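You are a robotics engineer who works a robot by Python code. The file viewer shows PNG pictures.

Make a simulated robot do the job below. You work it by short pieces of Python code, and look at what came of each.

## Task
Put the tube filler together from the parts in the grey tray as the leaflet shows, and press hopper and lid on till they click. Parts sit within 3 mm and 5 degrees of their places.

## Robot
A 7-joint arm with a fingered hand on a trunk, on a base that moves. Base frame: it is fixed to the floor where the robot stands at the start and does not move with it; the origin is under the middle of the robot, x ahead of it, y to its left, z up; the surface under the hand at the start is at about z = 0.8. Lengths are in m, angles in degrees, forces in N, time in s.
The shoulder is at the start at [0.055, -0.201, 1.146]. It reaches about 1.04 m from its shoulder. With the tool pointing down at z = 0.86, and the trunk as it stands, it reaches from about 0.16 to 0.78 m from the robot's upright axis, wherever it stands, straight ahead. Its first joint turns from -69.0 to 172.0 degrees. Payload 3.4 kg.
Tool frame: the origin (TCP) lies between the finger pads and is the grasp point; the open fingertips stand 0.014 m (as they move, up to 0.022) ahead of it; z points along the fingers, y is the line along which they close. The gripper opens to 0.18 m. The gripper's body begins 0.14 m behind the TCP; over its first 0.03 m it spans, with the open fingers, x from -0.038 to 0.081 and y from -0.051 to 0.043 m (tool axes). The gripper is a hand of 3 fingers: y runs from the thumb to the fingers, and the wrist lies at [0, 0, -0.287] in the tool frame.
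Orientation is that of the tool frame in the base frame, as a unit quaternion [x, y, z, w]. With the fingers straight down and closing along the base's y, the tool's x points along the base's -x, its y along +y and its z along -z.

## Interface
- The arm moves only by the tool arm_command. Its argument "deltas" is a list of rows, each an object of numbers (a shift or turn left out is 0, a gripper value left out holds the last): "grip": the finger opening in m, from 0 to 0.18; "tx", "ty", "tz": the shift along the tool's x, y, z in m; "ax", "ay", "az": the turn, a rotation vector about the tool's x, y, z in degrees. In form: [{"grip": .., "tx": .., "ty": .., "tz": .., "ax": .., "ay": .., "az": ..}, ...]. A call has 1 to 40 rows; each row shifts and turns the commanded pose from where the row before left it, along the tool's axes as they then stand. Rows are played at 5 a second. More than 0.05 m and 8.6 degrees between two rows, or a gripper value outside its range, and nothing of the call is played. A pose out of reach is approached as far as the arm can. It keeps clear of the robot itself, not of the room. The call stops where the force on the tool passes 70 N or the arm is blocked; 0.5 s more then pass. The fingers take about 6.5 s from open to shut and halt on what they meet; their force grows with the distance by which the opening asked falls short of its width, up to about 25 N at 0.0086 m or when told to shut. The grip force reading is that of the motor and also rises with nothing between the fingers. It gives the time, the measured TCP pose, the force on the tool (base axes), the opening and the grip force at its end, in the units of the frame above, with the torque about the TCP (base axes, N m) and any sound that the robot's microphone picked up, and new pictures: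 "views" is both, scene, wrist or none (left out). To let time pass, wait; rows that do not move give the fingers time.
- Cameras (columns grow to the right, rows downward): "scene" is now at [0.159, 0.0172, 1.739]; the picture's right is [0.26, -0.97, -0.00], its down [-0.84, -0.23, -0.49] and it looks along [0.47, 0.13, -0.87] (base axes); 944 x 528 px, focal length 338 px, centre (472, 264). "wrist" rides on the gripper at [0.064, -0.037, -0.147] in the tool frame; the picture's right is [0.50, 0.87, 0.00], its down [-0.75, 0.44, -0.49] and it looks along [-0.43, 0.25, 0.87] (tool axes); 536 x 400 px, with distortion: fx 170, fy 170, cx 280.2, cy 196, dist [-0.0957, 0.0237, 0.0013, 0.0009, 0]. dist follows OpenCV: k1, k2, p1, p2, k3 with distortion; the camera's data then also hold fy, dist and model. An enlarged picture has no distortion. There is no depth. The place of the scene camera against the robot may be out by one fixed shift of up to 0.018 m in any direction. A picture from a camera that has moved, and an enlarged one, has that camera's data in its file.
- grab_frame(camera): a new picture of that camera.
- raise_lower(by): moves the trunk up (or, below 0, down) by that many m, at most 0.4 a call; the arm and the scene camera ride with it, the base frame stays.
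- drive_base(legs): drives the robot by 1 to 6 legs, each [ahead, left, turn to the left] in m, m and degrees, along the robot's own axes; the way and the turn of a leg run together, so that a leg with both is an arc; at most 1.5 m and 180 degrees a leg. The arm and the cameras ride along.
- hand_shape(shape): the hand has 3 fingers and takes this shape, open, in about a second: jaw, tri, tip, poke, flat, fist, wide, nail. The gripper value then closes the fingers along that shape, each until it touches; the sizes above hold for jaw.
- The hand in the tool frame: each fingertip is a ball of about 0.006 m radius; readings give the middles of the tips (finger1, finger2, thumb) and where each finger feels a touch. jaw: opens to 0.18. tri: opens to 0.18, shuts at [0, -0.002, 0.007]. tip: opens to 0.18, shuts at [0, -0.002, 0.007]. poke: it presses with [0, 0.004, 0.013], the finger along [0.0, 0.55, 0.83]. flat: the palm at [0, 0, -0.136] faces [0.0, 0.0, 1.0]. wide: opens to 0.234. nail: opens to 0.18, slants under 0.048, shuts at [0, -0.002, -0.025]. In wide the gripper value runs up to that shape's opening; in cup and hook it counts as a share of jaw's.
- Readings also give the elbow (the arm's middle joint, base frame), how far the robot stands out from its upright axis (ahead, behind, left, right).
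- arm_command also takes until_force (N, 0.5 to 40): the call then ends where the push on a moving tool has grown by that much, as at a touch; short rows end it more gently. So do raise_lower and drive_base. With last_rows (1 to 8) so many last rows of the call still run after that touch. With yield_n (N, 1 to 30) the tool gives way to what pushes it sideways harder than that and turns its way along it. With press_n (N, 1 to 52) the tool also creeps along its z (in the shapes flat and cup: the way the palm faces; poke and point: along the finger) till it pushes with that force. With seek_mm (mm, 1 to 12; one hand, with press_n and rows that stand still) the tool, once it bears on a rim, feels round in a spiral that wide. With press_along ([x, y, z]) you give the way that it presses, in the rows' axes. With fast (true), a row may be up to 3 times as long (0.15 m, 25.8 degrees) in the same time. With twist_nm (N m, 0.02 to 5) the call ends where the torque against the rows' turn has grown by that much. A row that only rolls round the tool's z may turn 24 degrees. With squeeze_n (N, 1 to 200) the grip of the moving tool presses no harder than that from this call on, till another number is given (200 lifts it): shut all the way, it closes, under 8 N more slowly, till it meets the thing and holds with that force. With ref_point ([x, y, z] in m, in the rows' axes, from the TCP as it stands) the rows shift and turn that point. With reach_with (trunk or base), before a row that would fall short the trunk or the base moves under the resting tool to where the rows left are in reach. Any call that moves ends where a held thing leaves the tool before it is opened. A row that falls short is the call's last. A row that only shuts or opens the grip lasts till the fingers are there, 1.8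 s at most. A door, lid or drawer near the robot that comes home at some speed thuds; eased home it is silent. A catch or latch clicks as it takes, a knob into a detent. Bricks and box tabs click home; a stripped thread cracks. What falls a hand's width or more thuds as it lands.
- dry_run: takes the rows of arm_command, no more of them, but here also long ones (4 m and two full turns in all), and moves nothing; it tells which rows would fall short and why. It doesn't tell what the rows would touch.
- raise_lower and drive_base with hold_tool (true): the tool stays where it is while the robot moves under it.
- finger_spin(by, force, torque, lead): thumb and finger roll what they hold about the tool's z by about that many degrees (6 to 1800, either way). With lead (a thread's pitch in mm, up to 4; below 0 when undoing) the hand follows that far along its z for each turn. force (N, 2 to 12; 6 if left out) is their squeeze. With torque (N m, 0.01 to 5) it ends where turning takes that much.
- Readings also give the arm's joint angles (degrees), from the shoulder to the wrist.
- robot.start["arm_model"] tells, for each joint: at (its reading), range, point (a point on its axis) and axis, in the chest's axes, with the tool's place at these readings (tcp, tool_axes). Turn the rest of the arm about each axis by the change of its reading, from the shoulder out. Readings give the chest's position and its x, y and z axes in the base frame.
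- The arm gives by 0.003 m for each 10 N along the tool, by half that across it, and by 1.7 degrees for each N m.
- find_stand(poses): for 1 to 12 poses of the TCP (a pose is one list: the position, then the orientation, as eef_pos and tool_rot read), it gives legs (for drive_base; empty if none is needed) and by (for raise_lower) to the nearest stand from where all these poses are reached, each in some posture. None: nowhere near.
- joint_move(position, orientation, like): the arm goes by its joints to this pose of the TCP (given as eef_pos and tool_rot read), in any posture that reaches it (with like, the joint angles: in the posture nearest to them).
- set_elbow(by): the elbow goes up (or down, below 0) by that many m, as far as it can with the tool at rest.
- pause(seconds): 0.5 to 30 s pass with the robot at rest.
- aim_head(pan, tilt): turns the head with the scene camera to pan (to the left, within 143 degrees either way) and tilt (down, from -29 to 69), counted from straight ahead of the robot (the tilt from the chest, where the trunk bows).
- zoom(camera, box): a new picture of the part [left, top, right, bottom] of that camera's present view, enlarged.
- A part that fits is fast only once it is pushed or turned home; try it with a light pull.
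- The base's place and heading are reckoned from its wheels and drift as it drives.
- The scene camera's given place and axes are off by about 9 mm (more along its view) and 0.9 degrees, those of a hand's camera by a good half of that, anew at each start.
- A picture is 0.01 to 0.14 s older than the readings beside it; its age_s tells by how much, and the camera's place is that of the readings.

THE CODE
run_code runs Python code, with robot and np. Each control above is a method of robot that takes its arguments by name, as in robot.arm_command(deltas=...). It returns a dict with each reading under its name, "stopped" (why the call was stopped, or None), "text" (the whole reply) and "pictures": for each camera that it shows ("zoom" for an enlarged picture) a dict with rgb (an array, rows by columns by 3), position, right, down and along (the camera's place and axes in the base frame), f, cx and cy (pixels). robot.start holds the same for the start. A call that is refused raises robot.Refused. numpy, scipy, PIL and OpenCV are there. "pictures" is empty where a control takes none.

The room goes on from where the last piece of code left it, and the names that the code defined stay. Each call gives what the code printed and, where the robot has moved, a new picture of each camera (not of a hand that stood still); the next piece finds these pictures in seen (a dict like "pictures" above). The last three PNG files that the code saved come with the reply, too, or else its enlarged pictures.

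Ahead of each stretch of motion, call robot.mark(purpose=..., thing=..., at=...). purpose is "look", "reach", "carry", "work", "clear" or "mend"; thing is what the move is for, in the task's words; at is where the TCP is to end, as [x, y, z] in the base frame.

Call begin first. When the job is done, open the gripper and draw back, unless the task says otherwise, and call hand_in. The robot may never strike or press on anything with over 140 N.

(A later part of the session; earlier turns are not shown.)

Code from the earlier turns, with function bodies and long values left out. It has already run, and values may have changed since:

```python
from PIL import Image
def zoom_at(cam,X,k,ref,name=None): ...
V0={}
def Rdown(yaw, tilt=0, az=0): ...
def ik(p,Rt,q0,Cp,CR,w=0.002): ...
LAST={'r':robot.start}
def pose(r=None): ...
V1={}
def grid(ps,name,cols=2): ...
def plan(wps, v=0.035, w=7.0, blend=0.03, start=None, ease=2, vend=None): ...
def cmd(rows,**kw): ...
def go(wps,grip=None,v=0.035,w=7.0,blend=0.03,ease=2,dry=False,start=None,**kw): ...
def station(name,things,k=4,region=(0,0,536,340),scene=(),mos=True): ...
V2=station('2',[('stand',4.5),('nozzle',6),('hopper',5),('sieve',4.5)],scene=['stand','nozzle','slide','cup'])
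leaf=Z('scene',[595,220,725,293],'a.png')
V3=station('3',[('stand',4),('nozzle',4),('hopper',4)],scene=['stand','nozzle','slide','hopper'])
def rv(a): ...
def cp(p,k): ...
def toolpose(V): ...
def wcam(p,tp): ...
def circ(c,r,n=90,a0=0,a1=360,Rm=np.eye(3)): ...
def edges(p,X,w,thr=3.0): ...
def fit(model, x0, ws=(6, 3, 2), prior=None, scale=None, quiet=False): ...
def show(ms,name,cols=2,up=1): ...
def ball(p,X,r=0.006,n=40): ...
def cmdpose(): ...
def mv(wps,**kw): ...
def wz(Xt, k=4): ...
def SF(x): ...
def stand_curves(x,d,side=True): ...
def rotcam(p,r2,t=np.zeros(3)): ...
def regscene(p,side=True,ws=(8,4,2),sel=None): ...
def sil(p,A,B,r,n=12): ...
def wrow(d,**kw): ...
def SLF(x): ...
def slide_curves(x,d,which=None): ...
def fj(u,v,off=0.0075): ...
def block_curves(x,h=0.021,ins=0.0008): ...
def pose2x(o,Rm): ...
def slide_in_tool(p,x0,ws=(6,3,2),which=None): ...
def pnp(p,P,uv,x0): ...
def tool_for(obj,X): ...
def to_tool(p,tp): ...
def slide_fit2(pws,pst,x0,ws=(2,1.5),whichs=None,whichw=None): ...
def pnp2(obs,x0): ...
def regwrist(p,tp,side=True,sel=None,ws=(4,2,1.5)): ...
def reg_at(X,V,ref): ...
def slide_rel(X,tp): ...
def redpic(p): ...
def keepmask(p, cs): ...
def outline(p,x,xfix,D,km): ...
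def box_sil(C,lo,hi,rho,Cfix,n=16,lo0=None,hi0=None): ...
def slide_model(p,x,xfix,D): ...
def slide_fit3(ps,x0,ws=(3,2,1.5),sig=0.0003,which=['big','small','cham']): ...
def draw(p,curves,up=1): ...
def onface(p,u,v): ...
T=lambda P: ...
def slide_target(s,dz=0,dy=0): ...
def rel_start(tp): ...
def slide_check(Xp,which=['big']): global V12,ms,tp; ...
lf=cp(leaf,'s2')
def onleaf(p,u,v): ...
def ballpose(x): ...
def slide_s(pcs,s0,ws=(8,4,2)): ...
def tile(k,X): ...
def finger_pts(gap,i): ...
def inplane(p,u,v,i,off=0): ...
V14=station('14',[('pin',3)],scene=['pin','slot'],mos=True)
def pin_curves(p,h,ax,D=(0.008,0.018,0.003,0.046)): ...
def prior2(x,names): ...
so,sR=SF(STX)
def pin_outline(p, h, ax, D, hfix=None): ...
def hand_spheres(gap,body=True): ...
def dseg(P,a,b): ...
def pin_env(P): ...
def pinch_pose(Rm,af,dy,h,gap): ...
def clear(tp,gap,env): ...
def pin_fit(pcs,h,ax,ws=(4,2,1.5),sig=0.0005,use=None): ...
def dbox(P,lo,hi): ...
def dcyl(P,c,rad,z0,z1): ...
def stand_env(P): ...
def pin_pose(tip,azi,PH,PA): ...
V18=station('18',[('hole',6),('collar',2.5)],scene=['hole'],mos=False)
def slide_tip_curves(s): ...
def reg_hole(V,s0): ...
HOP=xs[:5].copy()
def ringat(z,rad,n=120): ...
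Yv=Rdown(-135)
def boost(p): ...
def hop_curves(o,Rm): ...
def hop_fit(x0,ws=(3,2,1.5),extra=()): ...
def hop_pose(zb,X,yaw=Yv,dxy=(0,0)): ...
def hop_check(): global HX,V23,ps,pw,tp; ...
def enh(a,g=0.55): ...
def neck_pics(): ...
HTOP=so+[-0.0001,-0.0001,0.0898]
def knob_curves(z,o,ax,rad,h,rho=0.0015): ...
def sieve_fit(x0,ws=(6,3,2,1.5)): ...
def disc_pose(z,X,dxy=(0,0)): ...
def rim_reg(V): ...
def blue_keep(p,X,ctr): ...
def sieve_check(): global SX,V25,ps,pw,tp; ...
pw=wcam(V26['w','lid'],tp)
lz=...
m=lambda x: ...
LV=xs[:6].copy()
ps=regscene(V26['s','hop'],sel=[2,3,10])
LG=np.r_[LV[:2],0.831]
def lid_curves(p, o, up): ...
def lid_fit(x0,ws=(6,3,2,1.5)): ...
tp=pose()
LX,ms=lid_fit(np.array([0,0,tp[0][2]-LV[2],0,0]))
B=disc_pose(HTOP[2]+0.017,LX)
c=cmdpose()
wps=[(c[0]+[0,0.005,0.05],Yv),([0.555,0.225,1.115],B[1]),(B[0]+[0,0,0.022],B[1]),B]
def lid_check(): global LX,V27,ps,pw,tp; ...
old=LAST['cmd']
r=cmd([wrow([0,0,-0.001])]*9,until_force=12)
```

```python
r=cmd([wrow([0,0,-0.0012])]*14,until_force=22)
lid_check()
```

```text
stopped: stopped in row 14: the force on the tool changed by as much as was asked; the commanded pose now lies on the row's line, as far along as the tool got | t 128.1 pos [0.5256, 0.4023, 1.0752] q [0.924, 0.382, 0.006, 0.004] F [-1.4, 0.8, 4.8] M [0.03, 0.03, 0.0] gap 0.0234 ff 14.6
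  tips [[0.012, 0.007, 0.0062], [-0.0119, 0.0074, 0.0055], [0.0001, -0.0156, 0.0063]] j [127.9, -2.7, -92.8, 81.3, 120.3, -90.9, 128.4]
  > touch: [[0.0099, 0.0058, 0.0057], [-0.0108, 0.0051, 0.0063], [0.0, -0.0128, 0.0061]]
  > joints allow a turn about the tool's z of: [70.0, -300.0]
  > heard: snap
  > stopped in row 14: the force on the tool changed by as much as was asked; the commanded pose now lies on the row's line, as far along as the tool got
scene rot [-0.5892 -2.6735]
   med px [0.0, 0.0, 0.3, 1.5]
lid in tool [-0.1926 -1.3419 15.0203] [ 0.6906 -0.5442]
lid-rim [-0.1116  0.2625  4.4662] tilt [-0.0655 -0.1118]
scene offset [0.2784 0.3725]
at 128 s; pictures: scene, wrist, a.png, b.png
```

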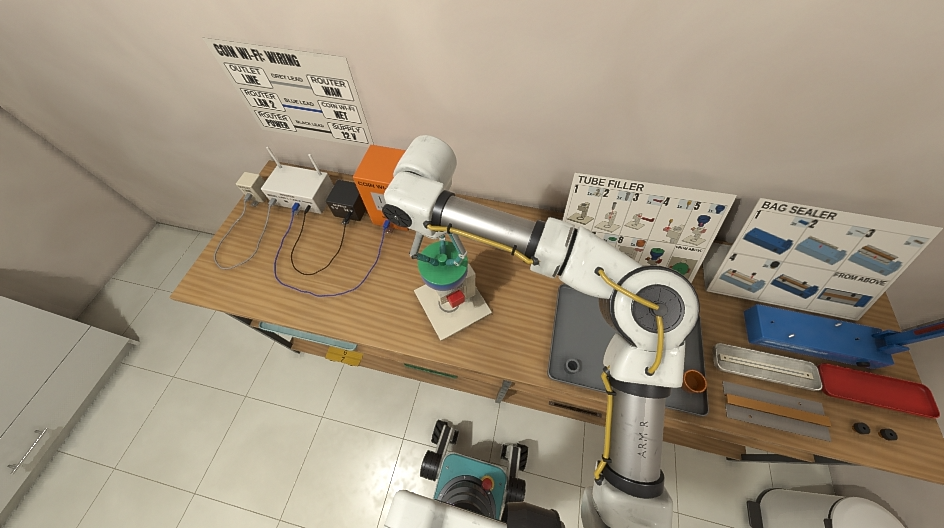

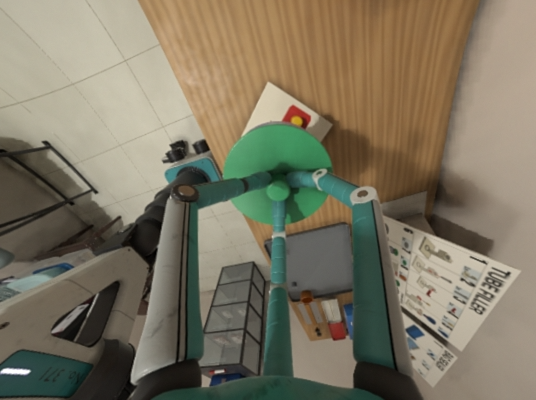

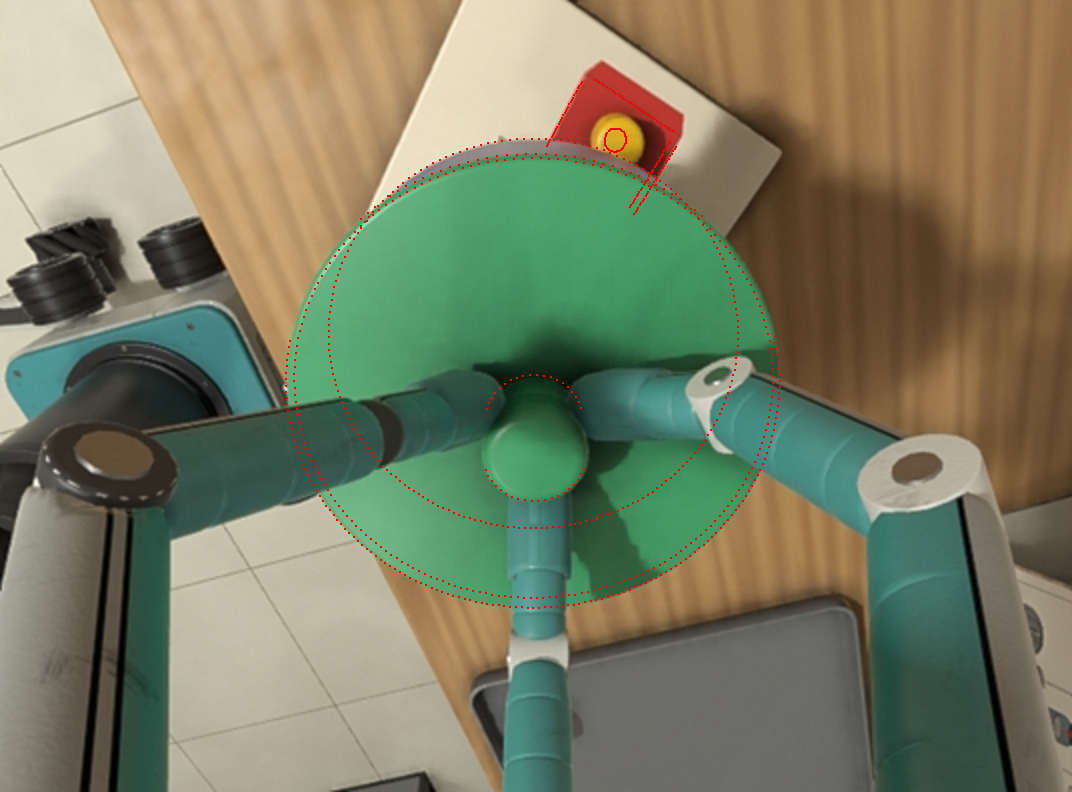

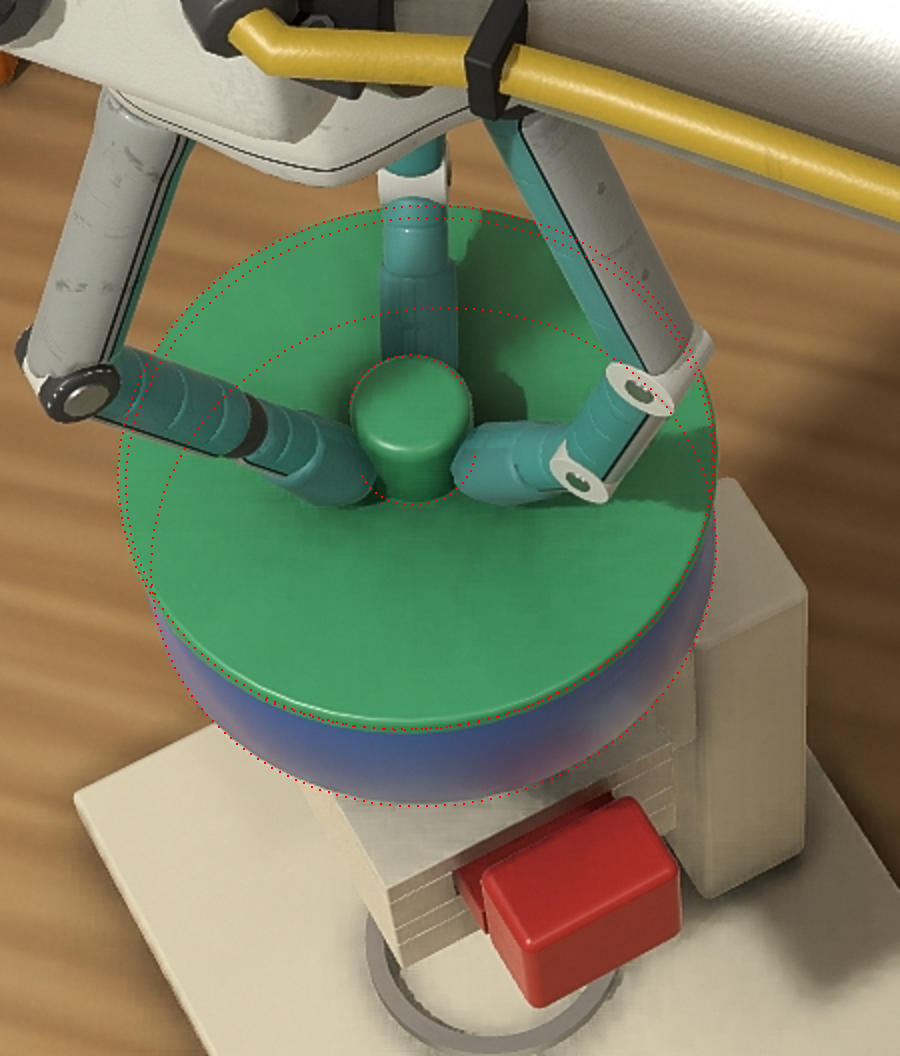

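```python
r=cmd([wrow([0,0,0.001])]*2)
r=cmd([wrow([0,0,0.0006])]*7,until_force=float(np.clip(3+r['ft_force'][2],2,5)))
lid_check()
```

```text
stopped: None | t 128.8 pos [0.5254, 0.4024, 1.0755] q [0.924, 0.382, 0.002, 0.005] F [0.5, 0.7, 1.5] M [0.01, -0.01, 0.02] gap 0.0232 ff 14.1
  tips [[0.0132, 0.0064, 0.0064], [-0.0118, 0.008, 0.0062], [0.0001, -0.0156, 0.0063]] j [127.8, -2.8, -92.7, 81.0, 120.5, -91.3, 128.4]
  > touch: [[0.01, 0.0052, 0.0058], [-0.0088, 0.0052, 0.0067], [-0.0001, -0.0119, 0.0063]]
  > joints allow a turn about the tool's z of: [70.0, -300.0]
stopped: stopped in row 7: the force on the tool changed by as much as was asked; the commanded pose now lies on the row's line, as far along as the tool got | t 130.9 pos [0.5261, 0.4023, 1.0771] q [0.924, 0.383, 0.001, 0.006] F [-0.4, 0.7, -1.8] M [0.0, 0.01, 0.0] gap 0.0217 ff 14.8
  tips [[0.0116, 0.0066, 0.0071], [-0.0117, 0.0069, 0.0074], [0.0001, -0.0156, 0.0063]] j [127.8, -2.8, -92.6, 80.9, 120.5, -91.5, 128.4]
  > touch: [[0.0099, 0.0056, 0.0064], [-0.0103, 0.0052, 0.0063], [0.0003, -0.0123, 0.0062]]
  > joints allow a turn about the tool's z of: [70.0, -300.0]
  > stopped in row 7: the force on the tool changed by as much as was asked; the commanded pose now lies on the row's line, as far along as the tool got
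scene rot [ 0.4615 -2.7866]
   med px [0.0, 0.1, 0.2, 1.5]
lid in tool [-0.1364 -1.2864 16.0342] [ 0.5622 -0.1316]
lid-rim [0.38   0.0136 5.0079] tilt [-0.1495 -0.266 ]
scene offset [0.2057 0.2489]
at 131 s; pictures: scene, wrist, a.png, b.png
```

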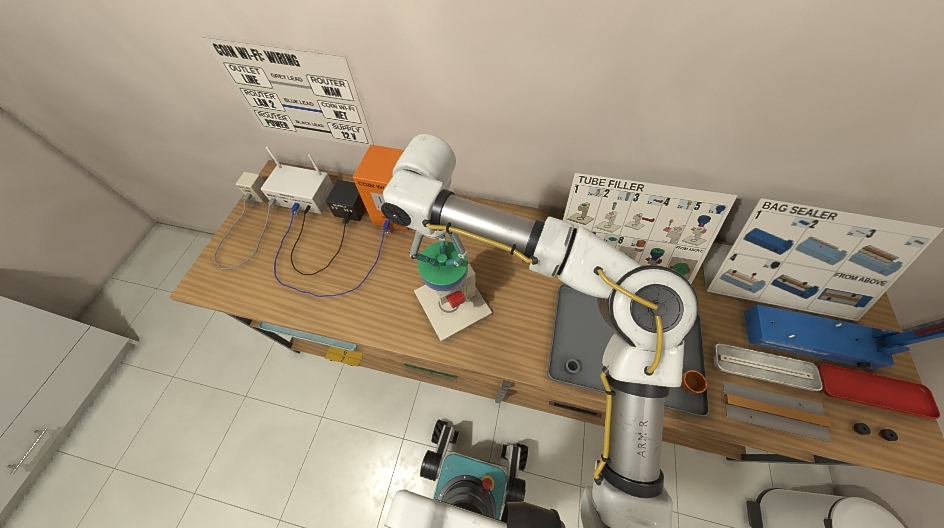

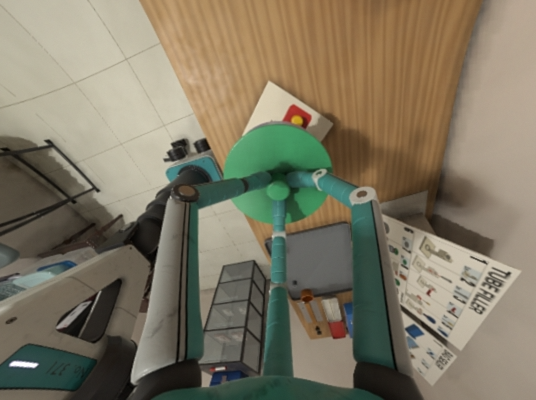

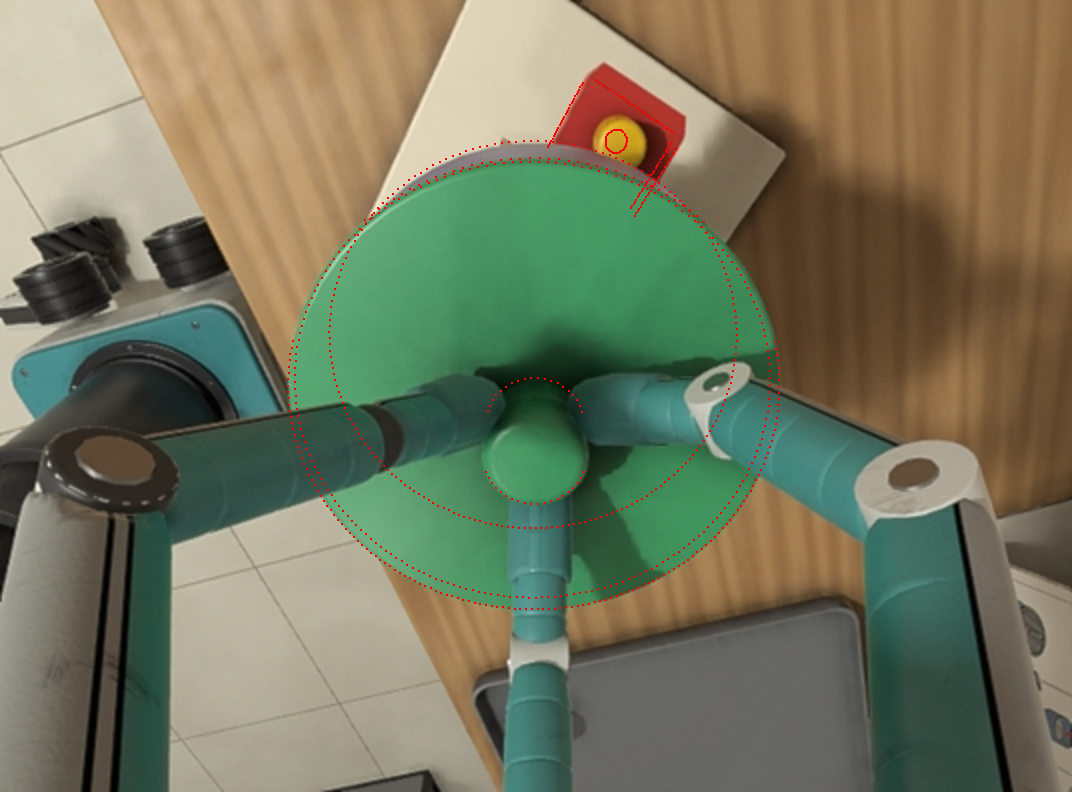

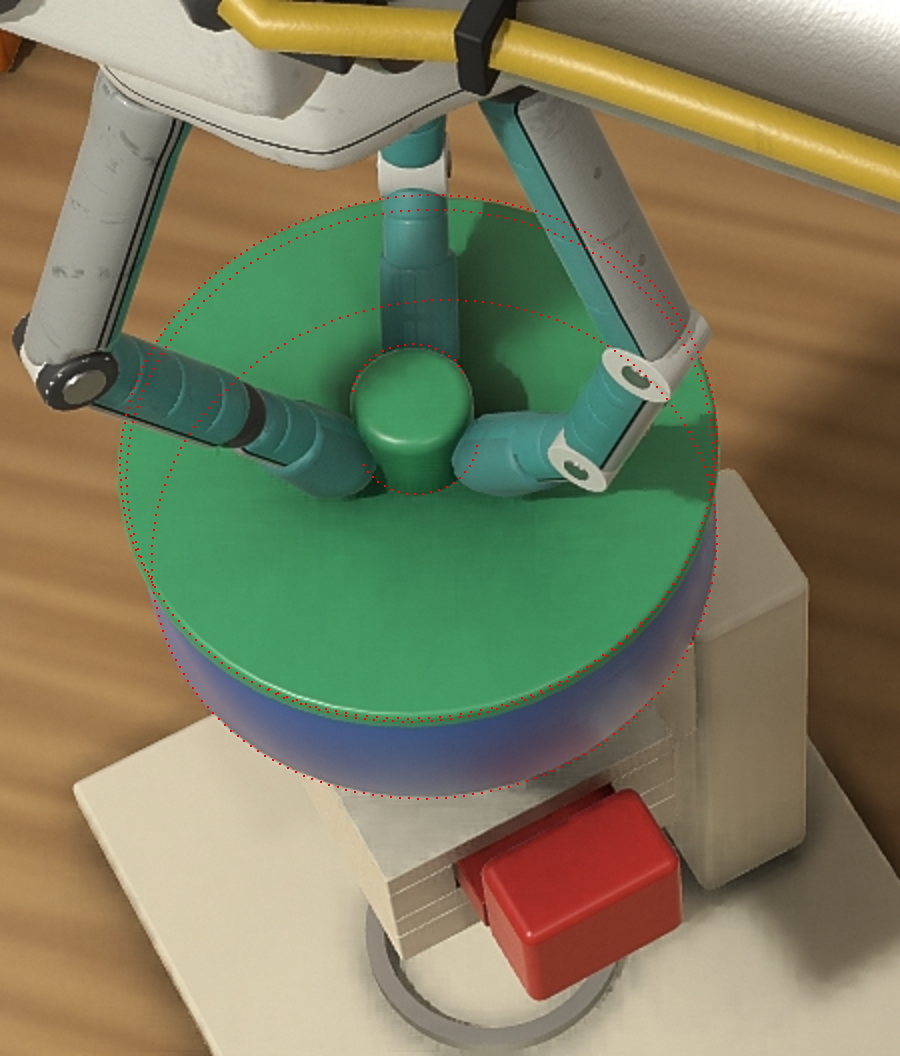

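```python
rz=[cp(V1['w','stand'],'w1'),cp(V2['w','stand'],'w2'),cp(V3['w','stand'],'w3'),cp(V0['s','stand'],'s0'),cp(V2['s','stand'],'s2')]
for z in rz: edges(z,circ(so,0.02),2)
def ring_curves(z,x):
    o=np.array([so[0]+x[4],so[1]+x[5],0]); v=(z['position']-o)*[1,1,0]; v/=np.linalg.norm(v); Rm=np.stack([v,np.cross([0,0,1],v),[0,0,1]],1)
    return [circ(o+[0,0,x[0]],x[2],60,100,260,Rm),circ(o+[0,0,x[1]],x[2],60,-80,80,Rm),circ(o+[0,0,x[0]],x[3],60,-75,75,Rm),circ(o+[0,0,x[1]],x[3],60,110,250,Rm)]
m=lambda x:[(z,c) for i,p in enumerate(rz) for z in [rotcam(p,x[6+2*i:8+2*i])] for c in ring_curves(z,x)]
xs=fit(m,np.r_[0.8195,0.8135,0.032,0.0277,0,0,np.zeros(10)],ws=(3,2,1.5),prior=lambda x:x[6:]/0.0005,quiet=True); RG=xs[:6].copy(); print('ring top, plate top, ro, ri, dx, dy',RG)
a=[draw(z,ring_curves(z,RG),3) for z in rz[1:3]]
grid([a[0].crop((640,180,1140,560)),a[1].crop((880,100,1380,480))],'a.png')
cz=[cp(V1['w','cup'],'w1'),cp(V14['s','cup'],'s14'),cp(V0['s','cup'],'s0'),cp(tile('w14',[0.472,-0.28,0.82]),'w14'),cp(tile('w9',[0.472,-0.26,0.81]),'w9')]
for z in cz: edges(z,circ(so,0.02),2)
def cup_curves(z,o,up,D):
    up=np.array(up,float); v=z['position']-o; v=v-up*(v@up); v/=np.linalg.norm(v); Rm=np.stack([v,np.cross(up,v),up],1)
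    return [circ(o-up*0.0005,D[0],70,95,265,Rm),circ(o-up*0.0005,D[1],100,Rm=Rm),circ(o-up*D[3],D[2],50,-70,70,Rm)]
m=lambda x:[(z,c) for i,p in enumerate(cz) for z in [rotcam(p,x[7+2*i:9+2*i])] for c in cup_curves(z,x[:3],[0,0,1],x[3:7])]
xs=fit(m,np.r_[0.4725,-0.281,0.837,0.028,0.025,0.026,0.034,np.zeros(10)],ws=(5,3,2,1.5),prior=lambda x:x[7:]/0.0007,quiet=True); CX=xs[:3].copy(); CD=xs[3:7].copy(); print('cup',CX,CD)
show([z for z in m(xs) if z[0]['rgb'].shape[1]<900],'b.png',3)
tp18=toolpose(V18); z=regscene(V18['s','hole'],side=False); S=hand_spheres([0.003,0.018,0.016])
draw(z,[ball(z,tp18[0]+tp18[1]@s_[:3],s_[3],24) for s_ in S],2).crop((800,0,1888,700)).save('c.png')
```

```text
ring top, plate top, ro, ri, dx, dy [0.8185 0.8132 0.032  0.0275 0.0001 0.0003]
a.png cell 500 380
cup [ 0.4734 -0.2809  0.8376] [0.028  0.0249 0.026  0.0336]
b.png cell 536 396
scene rot [ 0.7849 -1.1277]
at 131 s; pictures: a.png, b.png, c.png
```

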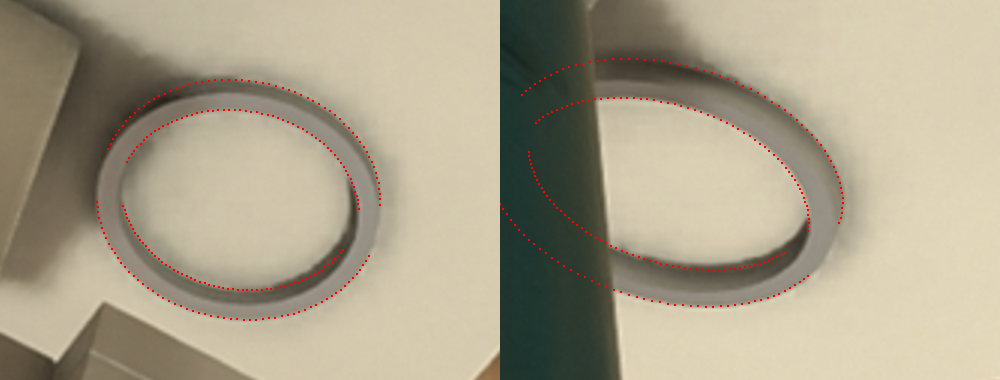

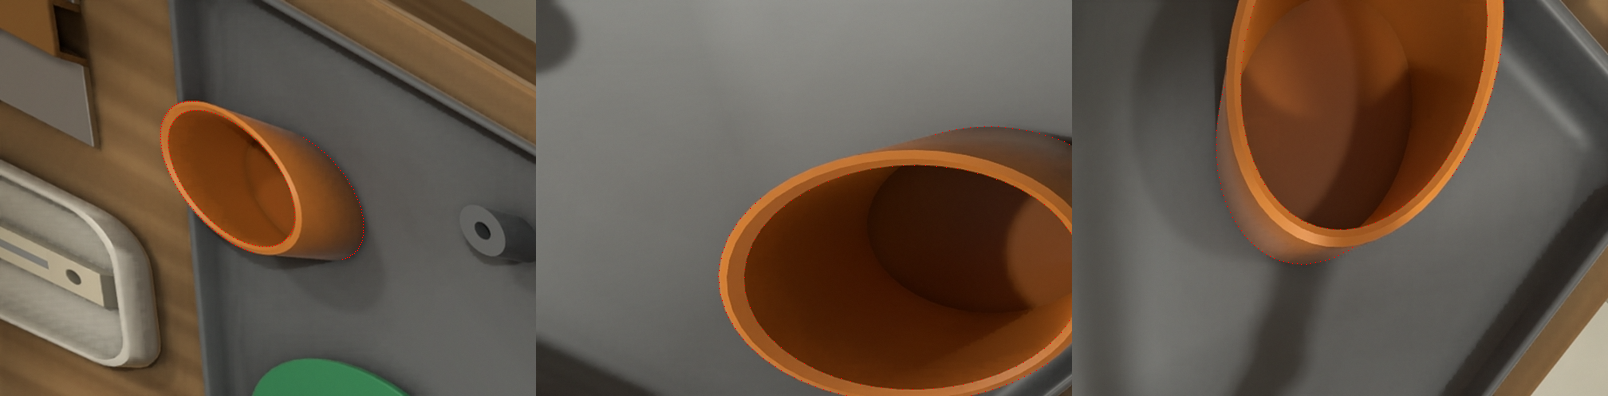

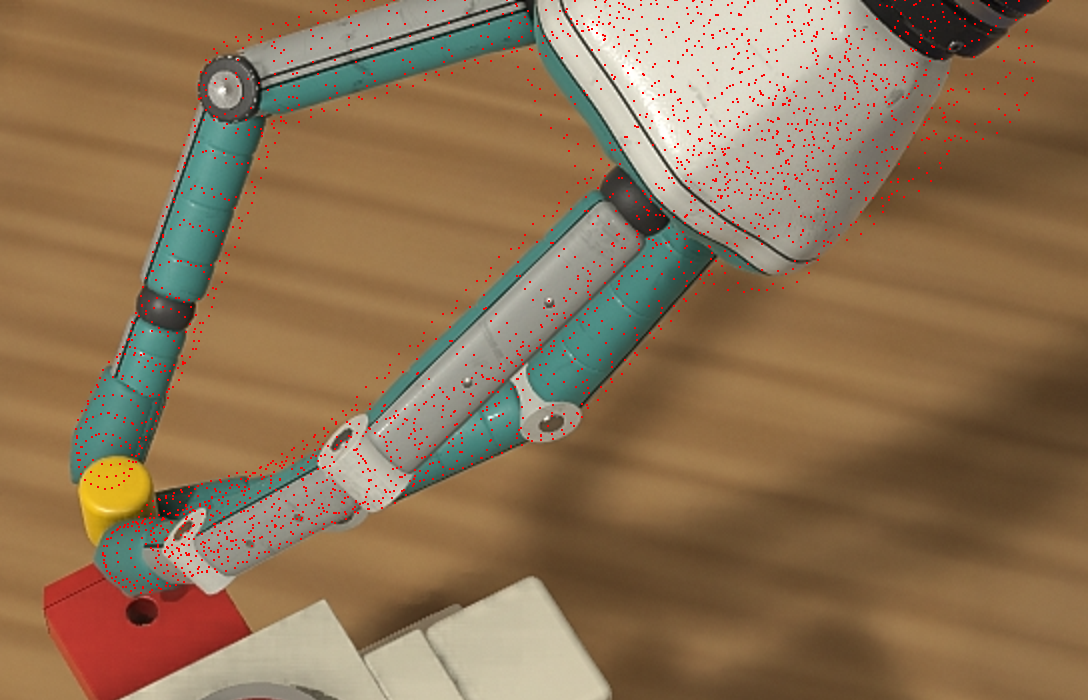

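```python
def hand_spheres2(gap):
    S=hand_spheres(gap,body=False); S[S[:,3]>0.0095,3]=0.0095
    B=[]
    for z,hx,hy in ((-0.142,0.033,0.037),(-0.152,0.033,0.037),(-0.165,0.032,0.037),(-0.18,0.03,0.035)):
        for a in np.linspace(-1,1,7): B+=[(a*hx,hy,z,0.006,3),(a*hx,-hy,z,0.006,3),(hx,a*hy,z,0.006,3),(-hx,a*hy,z,0.006,3)]
    B+=[(0.068,-0.039,-0.16,0.022,4),(0,0,-0.2,0.035,5),(0,0,-0.24,0.055,5),(0,0,-0.287,0.085,5)]
    return np.vstack([S,B])
def full_env(P):
    e=stand_env(P); Q=(P-so)@sR; rr=np.hypot(Q[:,0],Q[:,1]); RZ=np.c_[rr,P[:,2],0*rr]
    prof=[(0.027,0.956),(0.027,0.979),(0.058,1.020),(0.059,1.061),(0.012,1.061),(0.012,1.082),(0,1.082)]
    d=np.min([dseg(RZ,[*a,0],[*b,0]) for a,b in zip(prof,prof[1:])],0); ins=(P[:,2]>0.956)&(P[:,2]<1.061)&(rr<np.interp(P[:,2],[0.956,0.979,1.02,1.061],[.027,.027,.058,.059]))
    e['hopper']=np.where(ins,-d,d); e['pin']=dcyl(Q,[0.057,0],0.008,-0.047,-0.003); e['noz']=dcyl(Q,[0,0],0.012,-0.1,-0.05); e['plate']=P[:,2]-0.8132
    e['ring']=dbox(RZ,[0.0275,0.8,-1],[0.032,0.8185,1]); del e['collar']; return e
def clear2(tp,gap,env):
    S=hand_spheres2(gap); P=tp[0]+S[:,:3]@tp[1].T
    return {k:(round(float((v-S[:,3]).min()*1e3),1),int(S[np.argmin(v-S[:,3]),4])) for k,v in env(P).items()}
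fw=-sR[:,1]; AZC=np.degrees(np.arctan2(fw[1],fw[0])); YC=AZC-90
def cup_grasp(tg,margin,hf):
    # TCP relative to the cup's foot centre, and the fingers' gaps
    t=np.radians(tg); Rf=0.0277+0.005; Rt=0.0267+0.005
    rf=np.sqrt(Rf**2-margin**2)/0.866; d=(margin+Rt)/np.cos(t); rt=d-0.5*rf; Rm=Rdown(YC,tg,AZC)
    p=fw*margin+[0,0,hf]-Rm@[0,0.5*rf,0.007]
    return p,Rm,[2*(rf-.0063)]*2+[2*(rt-.0063)],hf-d*np.sin(t)
def cup_place(g,th,tg,dz=0.004):
    Rc=Rdown(YC,th,AZC)@g[1].T; edge=np.array([so[0],so[1],0.8132+dz])-fw*0.0265
    return edge+Rc@(g[0]+fw*0.026),Rc@g[1]
for margin,tg in ((0.0145,20),(0.010,22),(0.006,24),(0.006,20)):
    g=cup_grasp(tg,margin,0.029); print('margin',margin,'tg',tg,'gaps',np.round(g[2],3),'thumb h',round(g[3],4))
    for th in (28,31,34):
        T_=cup_place(g,th,tg); a=clear2(T_,g[2],full_env); b=clear2(T_,0.076,full_env)
        print('  ',th,{k:(a[k][0],b[k][0],a[k][1]) for k in ('head','slide','hopper','pin','ring','plate')})
```

```text
margin 0.0145 tg 20 gaps [0.055 0.055 0.052] thumb h 0.0122
   28 {'head': (-0.5, 1.3, 1), 'slide': (-8.7, -9.3, 0), 'hopper': (-5.3, -5.3, 3), 'pin': (-7.6, -9.0, 0), 'ring': (4.1, 7.2, 2), 'plate': (9.3, 3.6, 2)}
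   31 {'head': (3.1, 4.4, 1), 'slide': (-6.6, -9.0, 1), 'hopper': (3.8, 3.8, 3), 'pin': (-2.9, -4.6, 0), 'ring': (3.9, 7.2, 2), 'plate': (8.9, 2.7, 2)}
   34 {'head': (6.4, 7.9, 0), 'slide': (-2.1, -2.9, 1), 'hopper': (13.2, 13.2, 3), 'pin': (1.3, -1.1, 0), 'ring': (3.6, 7.2, 2), 'plate': (8.4, 1.7, 2)}
margin 0.01 tg 22 gaps [0.059 0.059 0.041] thumb h 0.0122
   28 {'head': (1.6, 2.4, 1), 'slide': (-4.9, -6.5, 0), 'hopper': (-0.6, -0.6, 3), 'pin': (-3.8, -4.9, 0), 'ring': (4.3, 10.8, 2), 'plate': (9.5, 1.4, 2)}
   31 {'head': (5.3, 6.4, 1), 'slide': (-2.9, -4.2, 0), 'hopper': (8.6, 8.6, 3), 'pin': (1.0, -0.2, 0), 'ring': (4.0, 10.9, 2), 'plate': (9.1, 0.2, 2)}
   34 {'head': (8.7, 10.1, 1), 'slide': (2.2, 1.4, 0), 'hopper': (18.0, 18.0, 3), 'pin': (5.2, 3.6, 0), 'ring': (3.8, 10.9, 2), 'plate': (8.6, -1.0, 2)}
margin 0.006 tg 24 gaps [0.062 0.062 0.033] thumb h 0.0122
   28 {'head': (3.9, 4.4, 1), 'slide': (-3.0, -4.4, 1), 'hopper': (3.2, 3.2, 3), 'pin': (-0.3, -1.3, 0), 'ring': (4.5, 14.1, 2), 'plate': (9.8, -0.3, 2)}
   31 {'head': (7.3, 8.1, 0), 'slide': (0.6, -0.4, 1), 'hopper': (12.4, 12.4, 3), 'pin': (4.4, 3.5, 0), 'ring': (4.3, 14.2, 2), 'plate': (9.4, -1.7, 2)}
   34 {'head': (10.5, 11.5, 1), 'slide': (5.8, 5.0, 0), 'hopper': (21.8, 21.8, 3), 'pin': (8.7, 7.3, 0), 'ring': (4.0, 14.1, 2), 'plate': (8.9, -3.0, 2)}
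margin 0.006 tg 20 gaps [0.062 0.062 0.031] thumb h 0.0153
   28 {'head': (4.9, 5.8, 0), 'slide': (-3.4, -4.5, 1), 'hopper': (3.7, 3.7, 3), 'pin': (1.2, 0.6, 0), 'ring': (7.2, 16.5, 2), 'plate': (12.3, 1.7, 2)}
   31 {'head': (8.6, 9.5, 1), 'slide': (1.8, 1.0, 1), 'hopper': (13.1, 13.1, 3), 'pin': (5.8, 4.4, 0), 'ring': (7.0, 16.5, 2), 'plate': (11.9, 0.2, 2)}
   34 {'head': (11.9, 12.8, 0), 'slide': (7.4, 6.2, 0), 'hopper': (23.0, 23.0, 3), 'pin': (10.0, 8.9, 0), 'ring': (6.7, 16.6, 2), 'plate': (11.4, -1.3, 2)}
at 131 s; pictures: none, as the robot has not moved
```

```python
import inspect
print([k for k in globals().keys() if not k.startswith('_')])
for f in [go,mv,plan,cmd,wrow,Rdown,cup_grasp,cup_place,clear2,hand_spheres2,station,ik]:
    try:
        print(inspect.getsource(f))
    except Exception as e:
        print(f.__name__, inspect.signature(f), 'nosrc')
print(pose(), cmdpose())
```

```text
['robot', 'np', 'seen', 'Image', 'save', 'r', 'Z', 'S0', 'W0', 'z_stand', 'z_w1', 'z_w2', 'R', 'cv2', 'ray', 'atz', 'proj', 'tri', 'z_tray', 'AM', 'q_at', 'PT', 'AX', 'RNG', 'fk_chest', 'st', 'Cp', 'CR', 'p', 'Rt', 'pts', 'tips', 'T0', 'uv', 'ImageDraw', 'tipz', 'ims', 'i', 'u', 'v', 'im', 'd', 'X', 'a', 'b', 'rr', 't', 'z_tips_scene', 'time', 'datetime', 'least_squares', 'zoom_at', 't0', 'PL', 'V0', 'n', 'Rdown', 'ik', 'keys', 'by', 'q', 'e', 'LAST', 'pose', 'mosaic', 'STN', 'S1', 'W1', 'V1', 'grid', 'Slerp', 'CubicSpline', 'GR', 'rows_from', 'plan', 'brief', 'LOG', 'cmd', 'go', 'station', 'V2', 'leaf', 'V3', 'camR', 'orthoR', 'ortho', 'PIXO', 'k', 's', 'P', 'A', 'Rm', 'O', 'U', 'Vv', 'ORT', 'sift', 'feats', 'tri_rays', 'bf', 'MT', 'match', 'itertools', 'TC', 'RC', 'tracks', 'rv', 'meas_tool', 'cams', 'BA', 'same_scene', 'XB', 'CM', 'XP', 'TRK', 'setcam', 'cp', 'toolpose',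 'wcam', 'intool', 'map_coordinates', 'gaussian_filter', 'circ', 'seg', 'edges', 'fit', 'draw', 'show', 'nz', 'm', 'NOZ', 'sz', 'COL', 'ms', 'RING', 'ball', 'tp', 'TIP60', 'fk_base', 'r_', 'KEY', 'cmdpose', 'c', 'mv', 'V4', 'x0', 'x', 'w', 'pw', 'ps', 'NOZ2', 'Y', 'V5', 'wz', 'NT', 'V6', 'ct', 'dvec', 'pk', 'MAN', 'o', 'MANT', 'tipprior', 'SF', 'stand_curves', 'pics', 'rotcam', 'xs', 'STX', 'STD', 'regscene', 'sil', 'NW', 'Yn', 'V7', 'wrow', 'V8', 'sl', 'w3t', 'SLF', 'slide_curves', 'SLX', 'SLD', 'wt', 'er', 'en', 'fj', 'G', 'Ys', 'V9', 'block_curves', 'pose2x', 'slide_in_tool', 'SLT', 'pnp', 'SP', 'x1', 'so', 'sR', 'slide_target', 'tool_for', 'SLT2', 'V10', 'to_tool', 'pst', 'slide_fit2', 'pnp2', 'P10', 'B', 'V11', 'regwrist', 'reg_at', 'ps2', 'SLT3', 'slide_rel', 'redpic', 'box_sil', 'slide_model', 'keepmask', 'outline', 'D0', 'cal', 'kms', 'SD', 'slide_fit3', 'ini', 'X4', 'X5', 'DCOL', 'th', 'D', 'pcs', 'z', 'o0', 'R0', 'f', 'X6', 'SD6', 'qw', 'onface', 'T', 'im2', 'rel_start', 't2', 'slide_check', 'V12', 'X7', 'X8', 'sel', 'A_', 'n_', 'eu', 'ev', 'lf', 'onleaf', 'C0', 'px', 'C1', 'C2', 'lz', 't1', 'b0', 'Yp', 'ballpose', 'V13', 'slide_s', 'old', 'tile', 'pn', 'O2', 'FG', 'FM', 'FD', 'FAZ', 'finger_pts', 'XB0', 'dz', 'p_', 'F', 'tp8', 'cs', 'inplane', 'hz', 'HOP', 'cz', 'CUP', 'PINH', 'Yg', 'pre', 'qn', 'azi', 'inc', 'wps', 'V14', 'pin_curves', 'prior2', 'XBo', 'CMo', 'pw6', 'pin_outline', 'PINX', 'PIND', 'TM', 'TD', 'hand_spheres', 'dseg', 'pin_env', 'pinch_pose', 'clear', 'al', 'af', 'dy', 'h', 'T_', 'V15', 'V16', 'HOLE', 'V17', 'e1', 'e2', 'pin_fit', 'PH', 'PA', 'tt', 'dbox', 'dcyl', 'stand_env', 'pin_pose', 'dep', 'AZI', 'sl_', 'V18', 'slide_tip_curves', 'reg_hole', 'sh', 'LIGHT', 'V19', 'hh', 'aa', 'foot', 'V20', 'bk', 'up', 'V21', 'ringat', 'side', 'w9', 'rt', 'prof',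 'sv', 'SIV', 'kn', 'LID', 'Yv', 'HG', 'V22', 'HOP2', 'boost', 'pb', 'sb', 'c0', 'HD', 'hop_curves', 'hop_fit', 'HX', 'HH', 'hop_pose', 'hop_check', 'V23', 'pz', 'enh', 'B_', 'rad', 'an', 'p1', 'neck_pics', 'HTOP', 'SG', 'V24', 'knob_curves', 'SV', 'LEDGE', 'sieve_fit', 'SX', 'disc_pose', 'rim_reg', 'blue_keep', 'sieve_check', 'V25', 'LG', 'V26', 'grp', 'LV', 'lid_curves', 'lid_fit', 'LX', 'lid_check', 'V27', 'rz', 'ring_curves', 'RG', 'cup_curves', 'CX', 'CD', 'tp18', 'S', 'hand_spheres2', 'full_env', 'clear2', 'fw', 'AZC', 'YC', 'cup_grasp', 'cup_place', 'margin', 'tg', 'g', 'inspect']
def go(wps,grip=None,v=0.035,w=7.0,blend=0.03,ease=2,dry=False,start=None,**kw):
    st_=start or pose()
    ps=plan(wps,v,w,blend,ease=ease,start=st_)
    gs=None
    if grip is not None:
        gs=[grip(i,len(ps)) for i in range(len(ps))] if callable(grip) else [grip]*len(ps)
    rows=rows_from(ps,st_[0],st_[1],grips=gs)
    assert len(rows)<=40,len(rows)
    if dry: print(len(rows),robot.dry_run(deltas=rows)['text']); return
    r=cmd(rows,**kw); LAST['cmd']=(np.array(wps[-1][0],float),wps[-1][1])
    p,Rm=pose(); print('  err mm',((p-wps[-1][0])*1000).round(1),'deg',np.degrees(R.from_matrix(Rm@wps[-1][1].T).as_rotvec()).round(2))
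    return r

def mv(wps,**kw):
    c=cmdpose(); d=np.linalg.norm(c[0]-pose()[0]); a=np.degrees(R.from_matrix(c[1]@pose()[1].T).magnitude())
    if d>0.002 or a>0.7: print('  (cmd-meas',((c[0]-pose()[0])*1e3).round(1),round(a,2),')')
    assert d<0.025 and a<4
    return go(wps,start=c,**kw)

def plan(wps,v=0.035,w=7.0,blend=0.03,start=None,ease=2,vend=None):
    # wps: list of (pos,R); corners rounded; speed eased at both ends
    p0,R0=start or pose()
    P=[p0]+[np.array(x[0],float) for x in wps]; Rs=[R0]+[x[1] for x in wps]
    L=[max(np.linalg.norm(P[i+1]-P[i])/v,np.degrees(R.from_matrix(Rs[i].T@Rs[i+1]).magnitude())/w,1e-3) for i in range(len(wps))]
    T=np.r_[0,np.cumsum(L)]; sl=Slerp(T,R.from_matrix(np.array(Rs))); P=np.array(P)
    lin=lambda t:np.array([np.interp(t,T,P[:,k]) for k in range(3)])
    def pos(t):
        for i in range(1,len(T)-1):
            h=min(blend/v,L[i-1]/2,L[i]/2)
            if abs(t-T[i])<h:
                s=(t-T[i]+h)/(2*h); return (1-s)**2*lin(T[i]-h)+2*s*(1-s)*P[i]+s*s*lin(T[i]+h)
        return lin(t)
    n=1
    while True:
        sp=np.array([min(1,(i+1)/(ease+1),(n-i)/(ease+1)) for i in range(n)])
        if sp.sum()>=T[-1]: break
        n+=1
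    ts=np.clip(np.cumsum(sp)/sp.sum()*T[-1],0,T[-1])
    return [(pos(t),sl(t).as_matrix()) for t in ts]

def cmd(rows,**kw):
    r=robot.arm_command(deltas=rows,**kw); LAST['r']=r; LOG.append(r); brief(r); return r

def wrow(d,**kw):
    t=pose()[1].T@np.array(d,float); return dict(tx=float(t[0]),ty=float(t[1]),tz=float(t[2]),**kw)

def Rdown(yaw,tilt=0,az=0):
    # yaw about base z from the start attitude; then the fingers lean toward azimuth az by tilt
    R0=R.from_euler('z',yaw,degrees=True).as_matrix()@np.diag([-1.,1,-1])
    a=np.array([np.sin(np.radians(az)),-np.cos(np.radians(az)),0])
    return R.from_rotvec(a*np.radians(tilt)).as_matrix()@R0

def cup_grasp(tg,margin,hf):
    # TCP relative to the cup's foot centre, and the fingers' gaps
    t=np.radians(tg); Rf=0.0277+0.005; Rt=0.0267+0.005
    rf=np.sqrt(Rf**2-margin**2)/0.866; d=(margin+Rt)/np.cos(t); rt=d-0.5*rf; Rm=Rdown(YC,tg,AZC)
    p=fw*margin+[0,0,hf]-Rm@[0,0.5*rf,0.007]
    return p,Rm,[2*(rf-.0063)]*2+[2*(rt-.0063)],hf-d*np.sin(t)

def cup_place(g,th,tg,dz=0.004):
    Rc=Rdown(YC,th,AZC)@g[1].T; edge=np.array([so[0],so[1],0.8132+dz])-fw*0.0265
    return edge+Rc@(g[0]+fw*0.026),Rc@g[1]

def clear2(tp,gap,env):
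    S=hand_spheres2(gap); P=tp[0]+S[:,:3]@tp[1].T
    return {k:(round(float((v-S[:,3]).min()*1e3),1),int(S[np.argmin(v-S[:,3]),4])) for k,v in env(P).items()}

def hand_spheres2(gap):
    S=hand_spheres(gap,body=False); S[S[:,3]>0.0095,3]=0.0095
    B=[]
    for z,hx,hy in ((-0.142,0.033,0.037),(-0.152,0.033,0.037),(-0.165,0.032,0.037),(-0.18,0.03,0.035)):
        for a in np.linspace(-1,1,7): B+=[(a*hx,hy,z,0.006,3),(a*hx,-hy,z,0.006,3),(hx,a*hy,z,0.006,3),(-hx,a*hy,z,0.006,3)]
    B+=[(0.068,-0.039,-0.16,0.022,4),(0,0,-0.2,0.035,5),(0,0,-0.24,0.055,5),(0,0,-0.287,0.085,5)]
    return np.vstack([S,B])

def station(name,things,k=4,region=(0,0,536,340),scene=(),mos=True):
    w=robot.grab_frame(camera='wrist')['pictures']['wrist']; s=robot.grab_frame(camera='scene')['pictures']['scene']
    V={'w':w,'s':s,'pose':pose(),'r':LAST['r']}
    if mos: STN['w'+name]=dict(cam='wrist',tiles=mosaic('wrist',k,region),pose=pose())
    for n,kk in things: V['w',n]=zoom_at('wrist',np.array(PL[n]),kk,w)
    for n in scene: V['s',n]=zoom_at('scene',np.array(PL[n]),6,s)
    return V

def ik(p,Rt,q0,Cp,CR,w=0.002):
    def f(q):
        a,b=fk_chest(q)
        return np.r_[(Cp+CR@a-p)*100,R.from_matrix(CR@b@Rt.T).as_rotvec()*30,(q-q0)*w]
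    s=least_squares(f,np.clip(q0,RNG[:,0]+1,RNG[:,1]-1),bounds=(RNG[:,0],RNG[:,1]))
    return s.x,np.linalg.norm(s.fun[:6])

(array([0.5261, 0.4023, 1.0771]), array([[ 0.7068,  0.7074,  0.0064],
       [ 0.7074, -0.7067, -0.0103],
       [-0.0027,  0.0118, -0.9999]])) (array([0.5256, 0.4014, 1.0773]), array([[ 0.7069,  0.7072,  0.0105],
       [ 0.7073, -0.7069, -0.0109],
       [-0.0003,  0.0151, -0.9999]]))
at 131 s; pictures: scene, wrist
```

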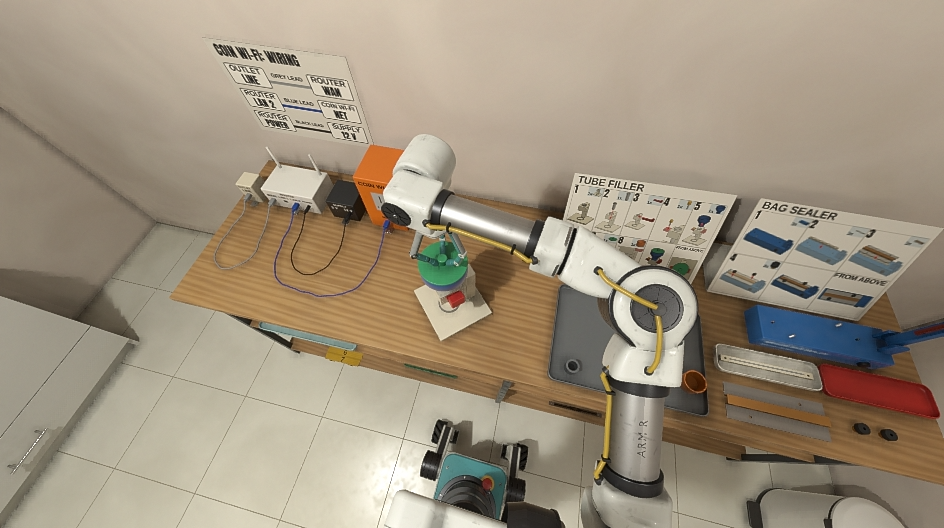

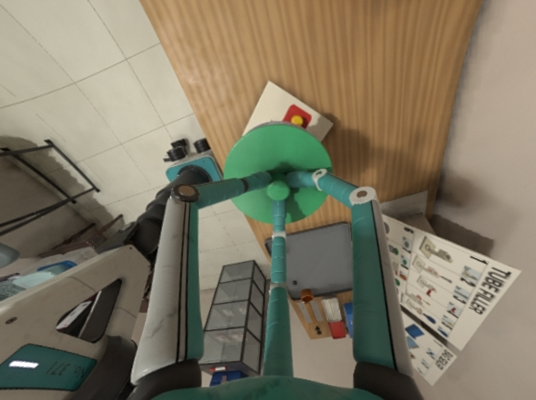

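```python
print(leaf.keys() if isinstance(leaf,dict) else None, len(lz), lf.keys())
for nm,o_ in (('leaf',leaf),('lf',lf)):
    if 'rgb' in o_: Image.fromarray(o_['rgb']).save(nm+'.png')
s_=robot.grab_frame(camera='scene')['pictures']['scene']
a_=zoom_at('scene',np.array([so[0],so[1],0.9]),4,s_); b_=zoom_at('scene',CX,6,s_)
grid([Image.fromarray(a_['rgb']),Image.fromarray(b_['rgb'])],'now.png',1)
```

```text
dict_keys(['position', 'right', 'down', 'along', 'f', 'cx', 'cy', 'age_s', 'rgb']) 8 dict_keys(['position', 'right', 'down', 'along', 'f', 'cx', 'cy', 'age_s', 'rgb'])
now.png cell 944 528
at 131 s; pictures: leaf.png, lf.png, now.png
```

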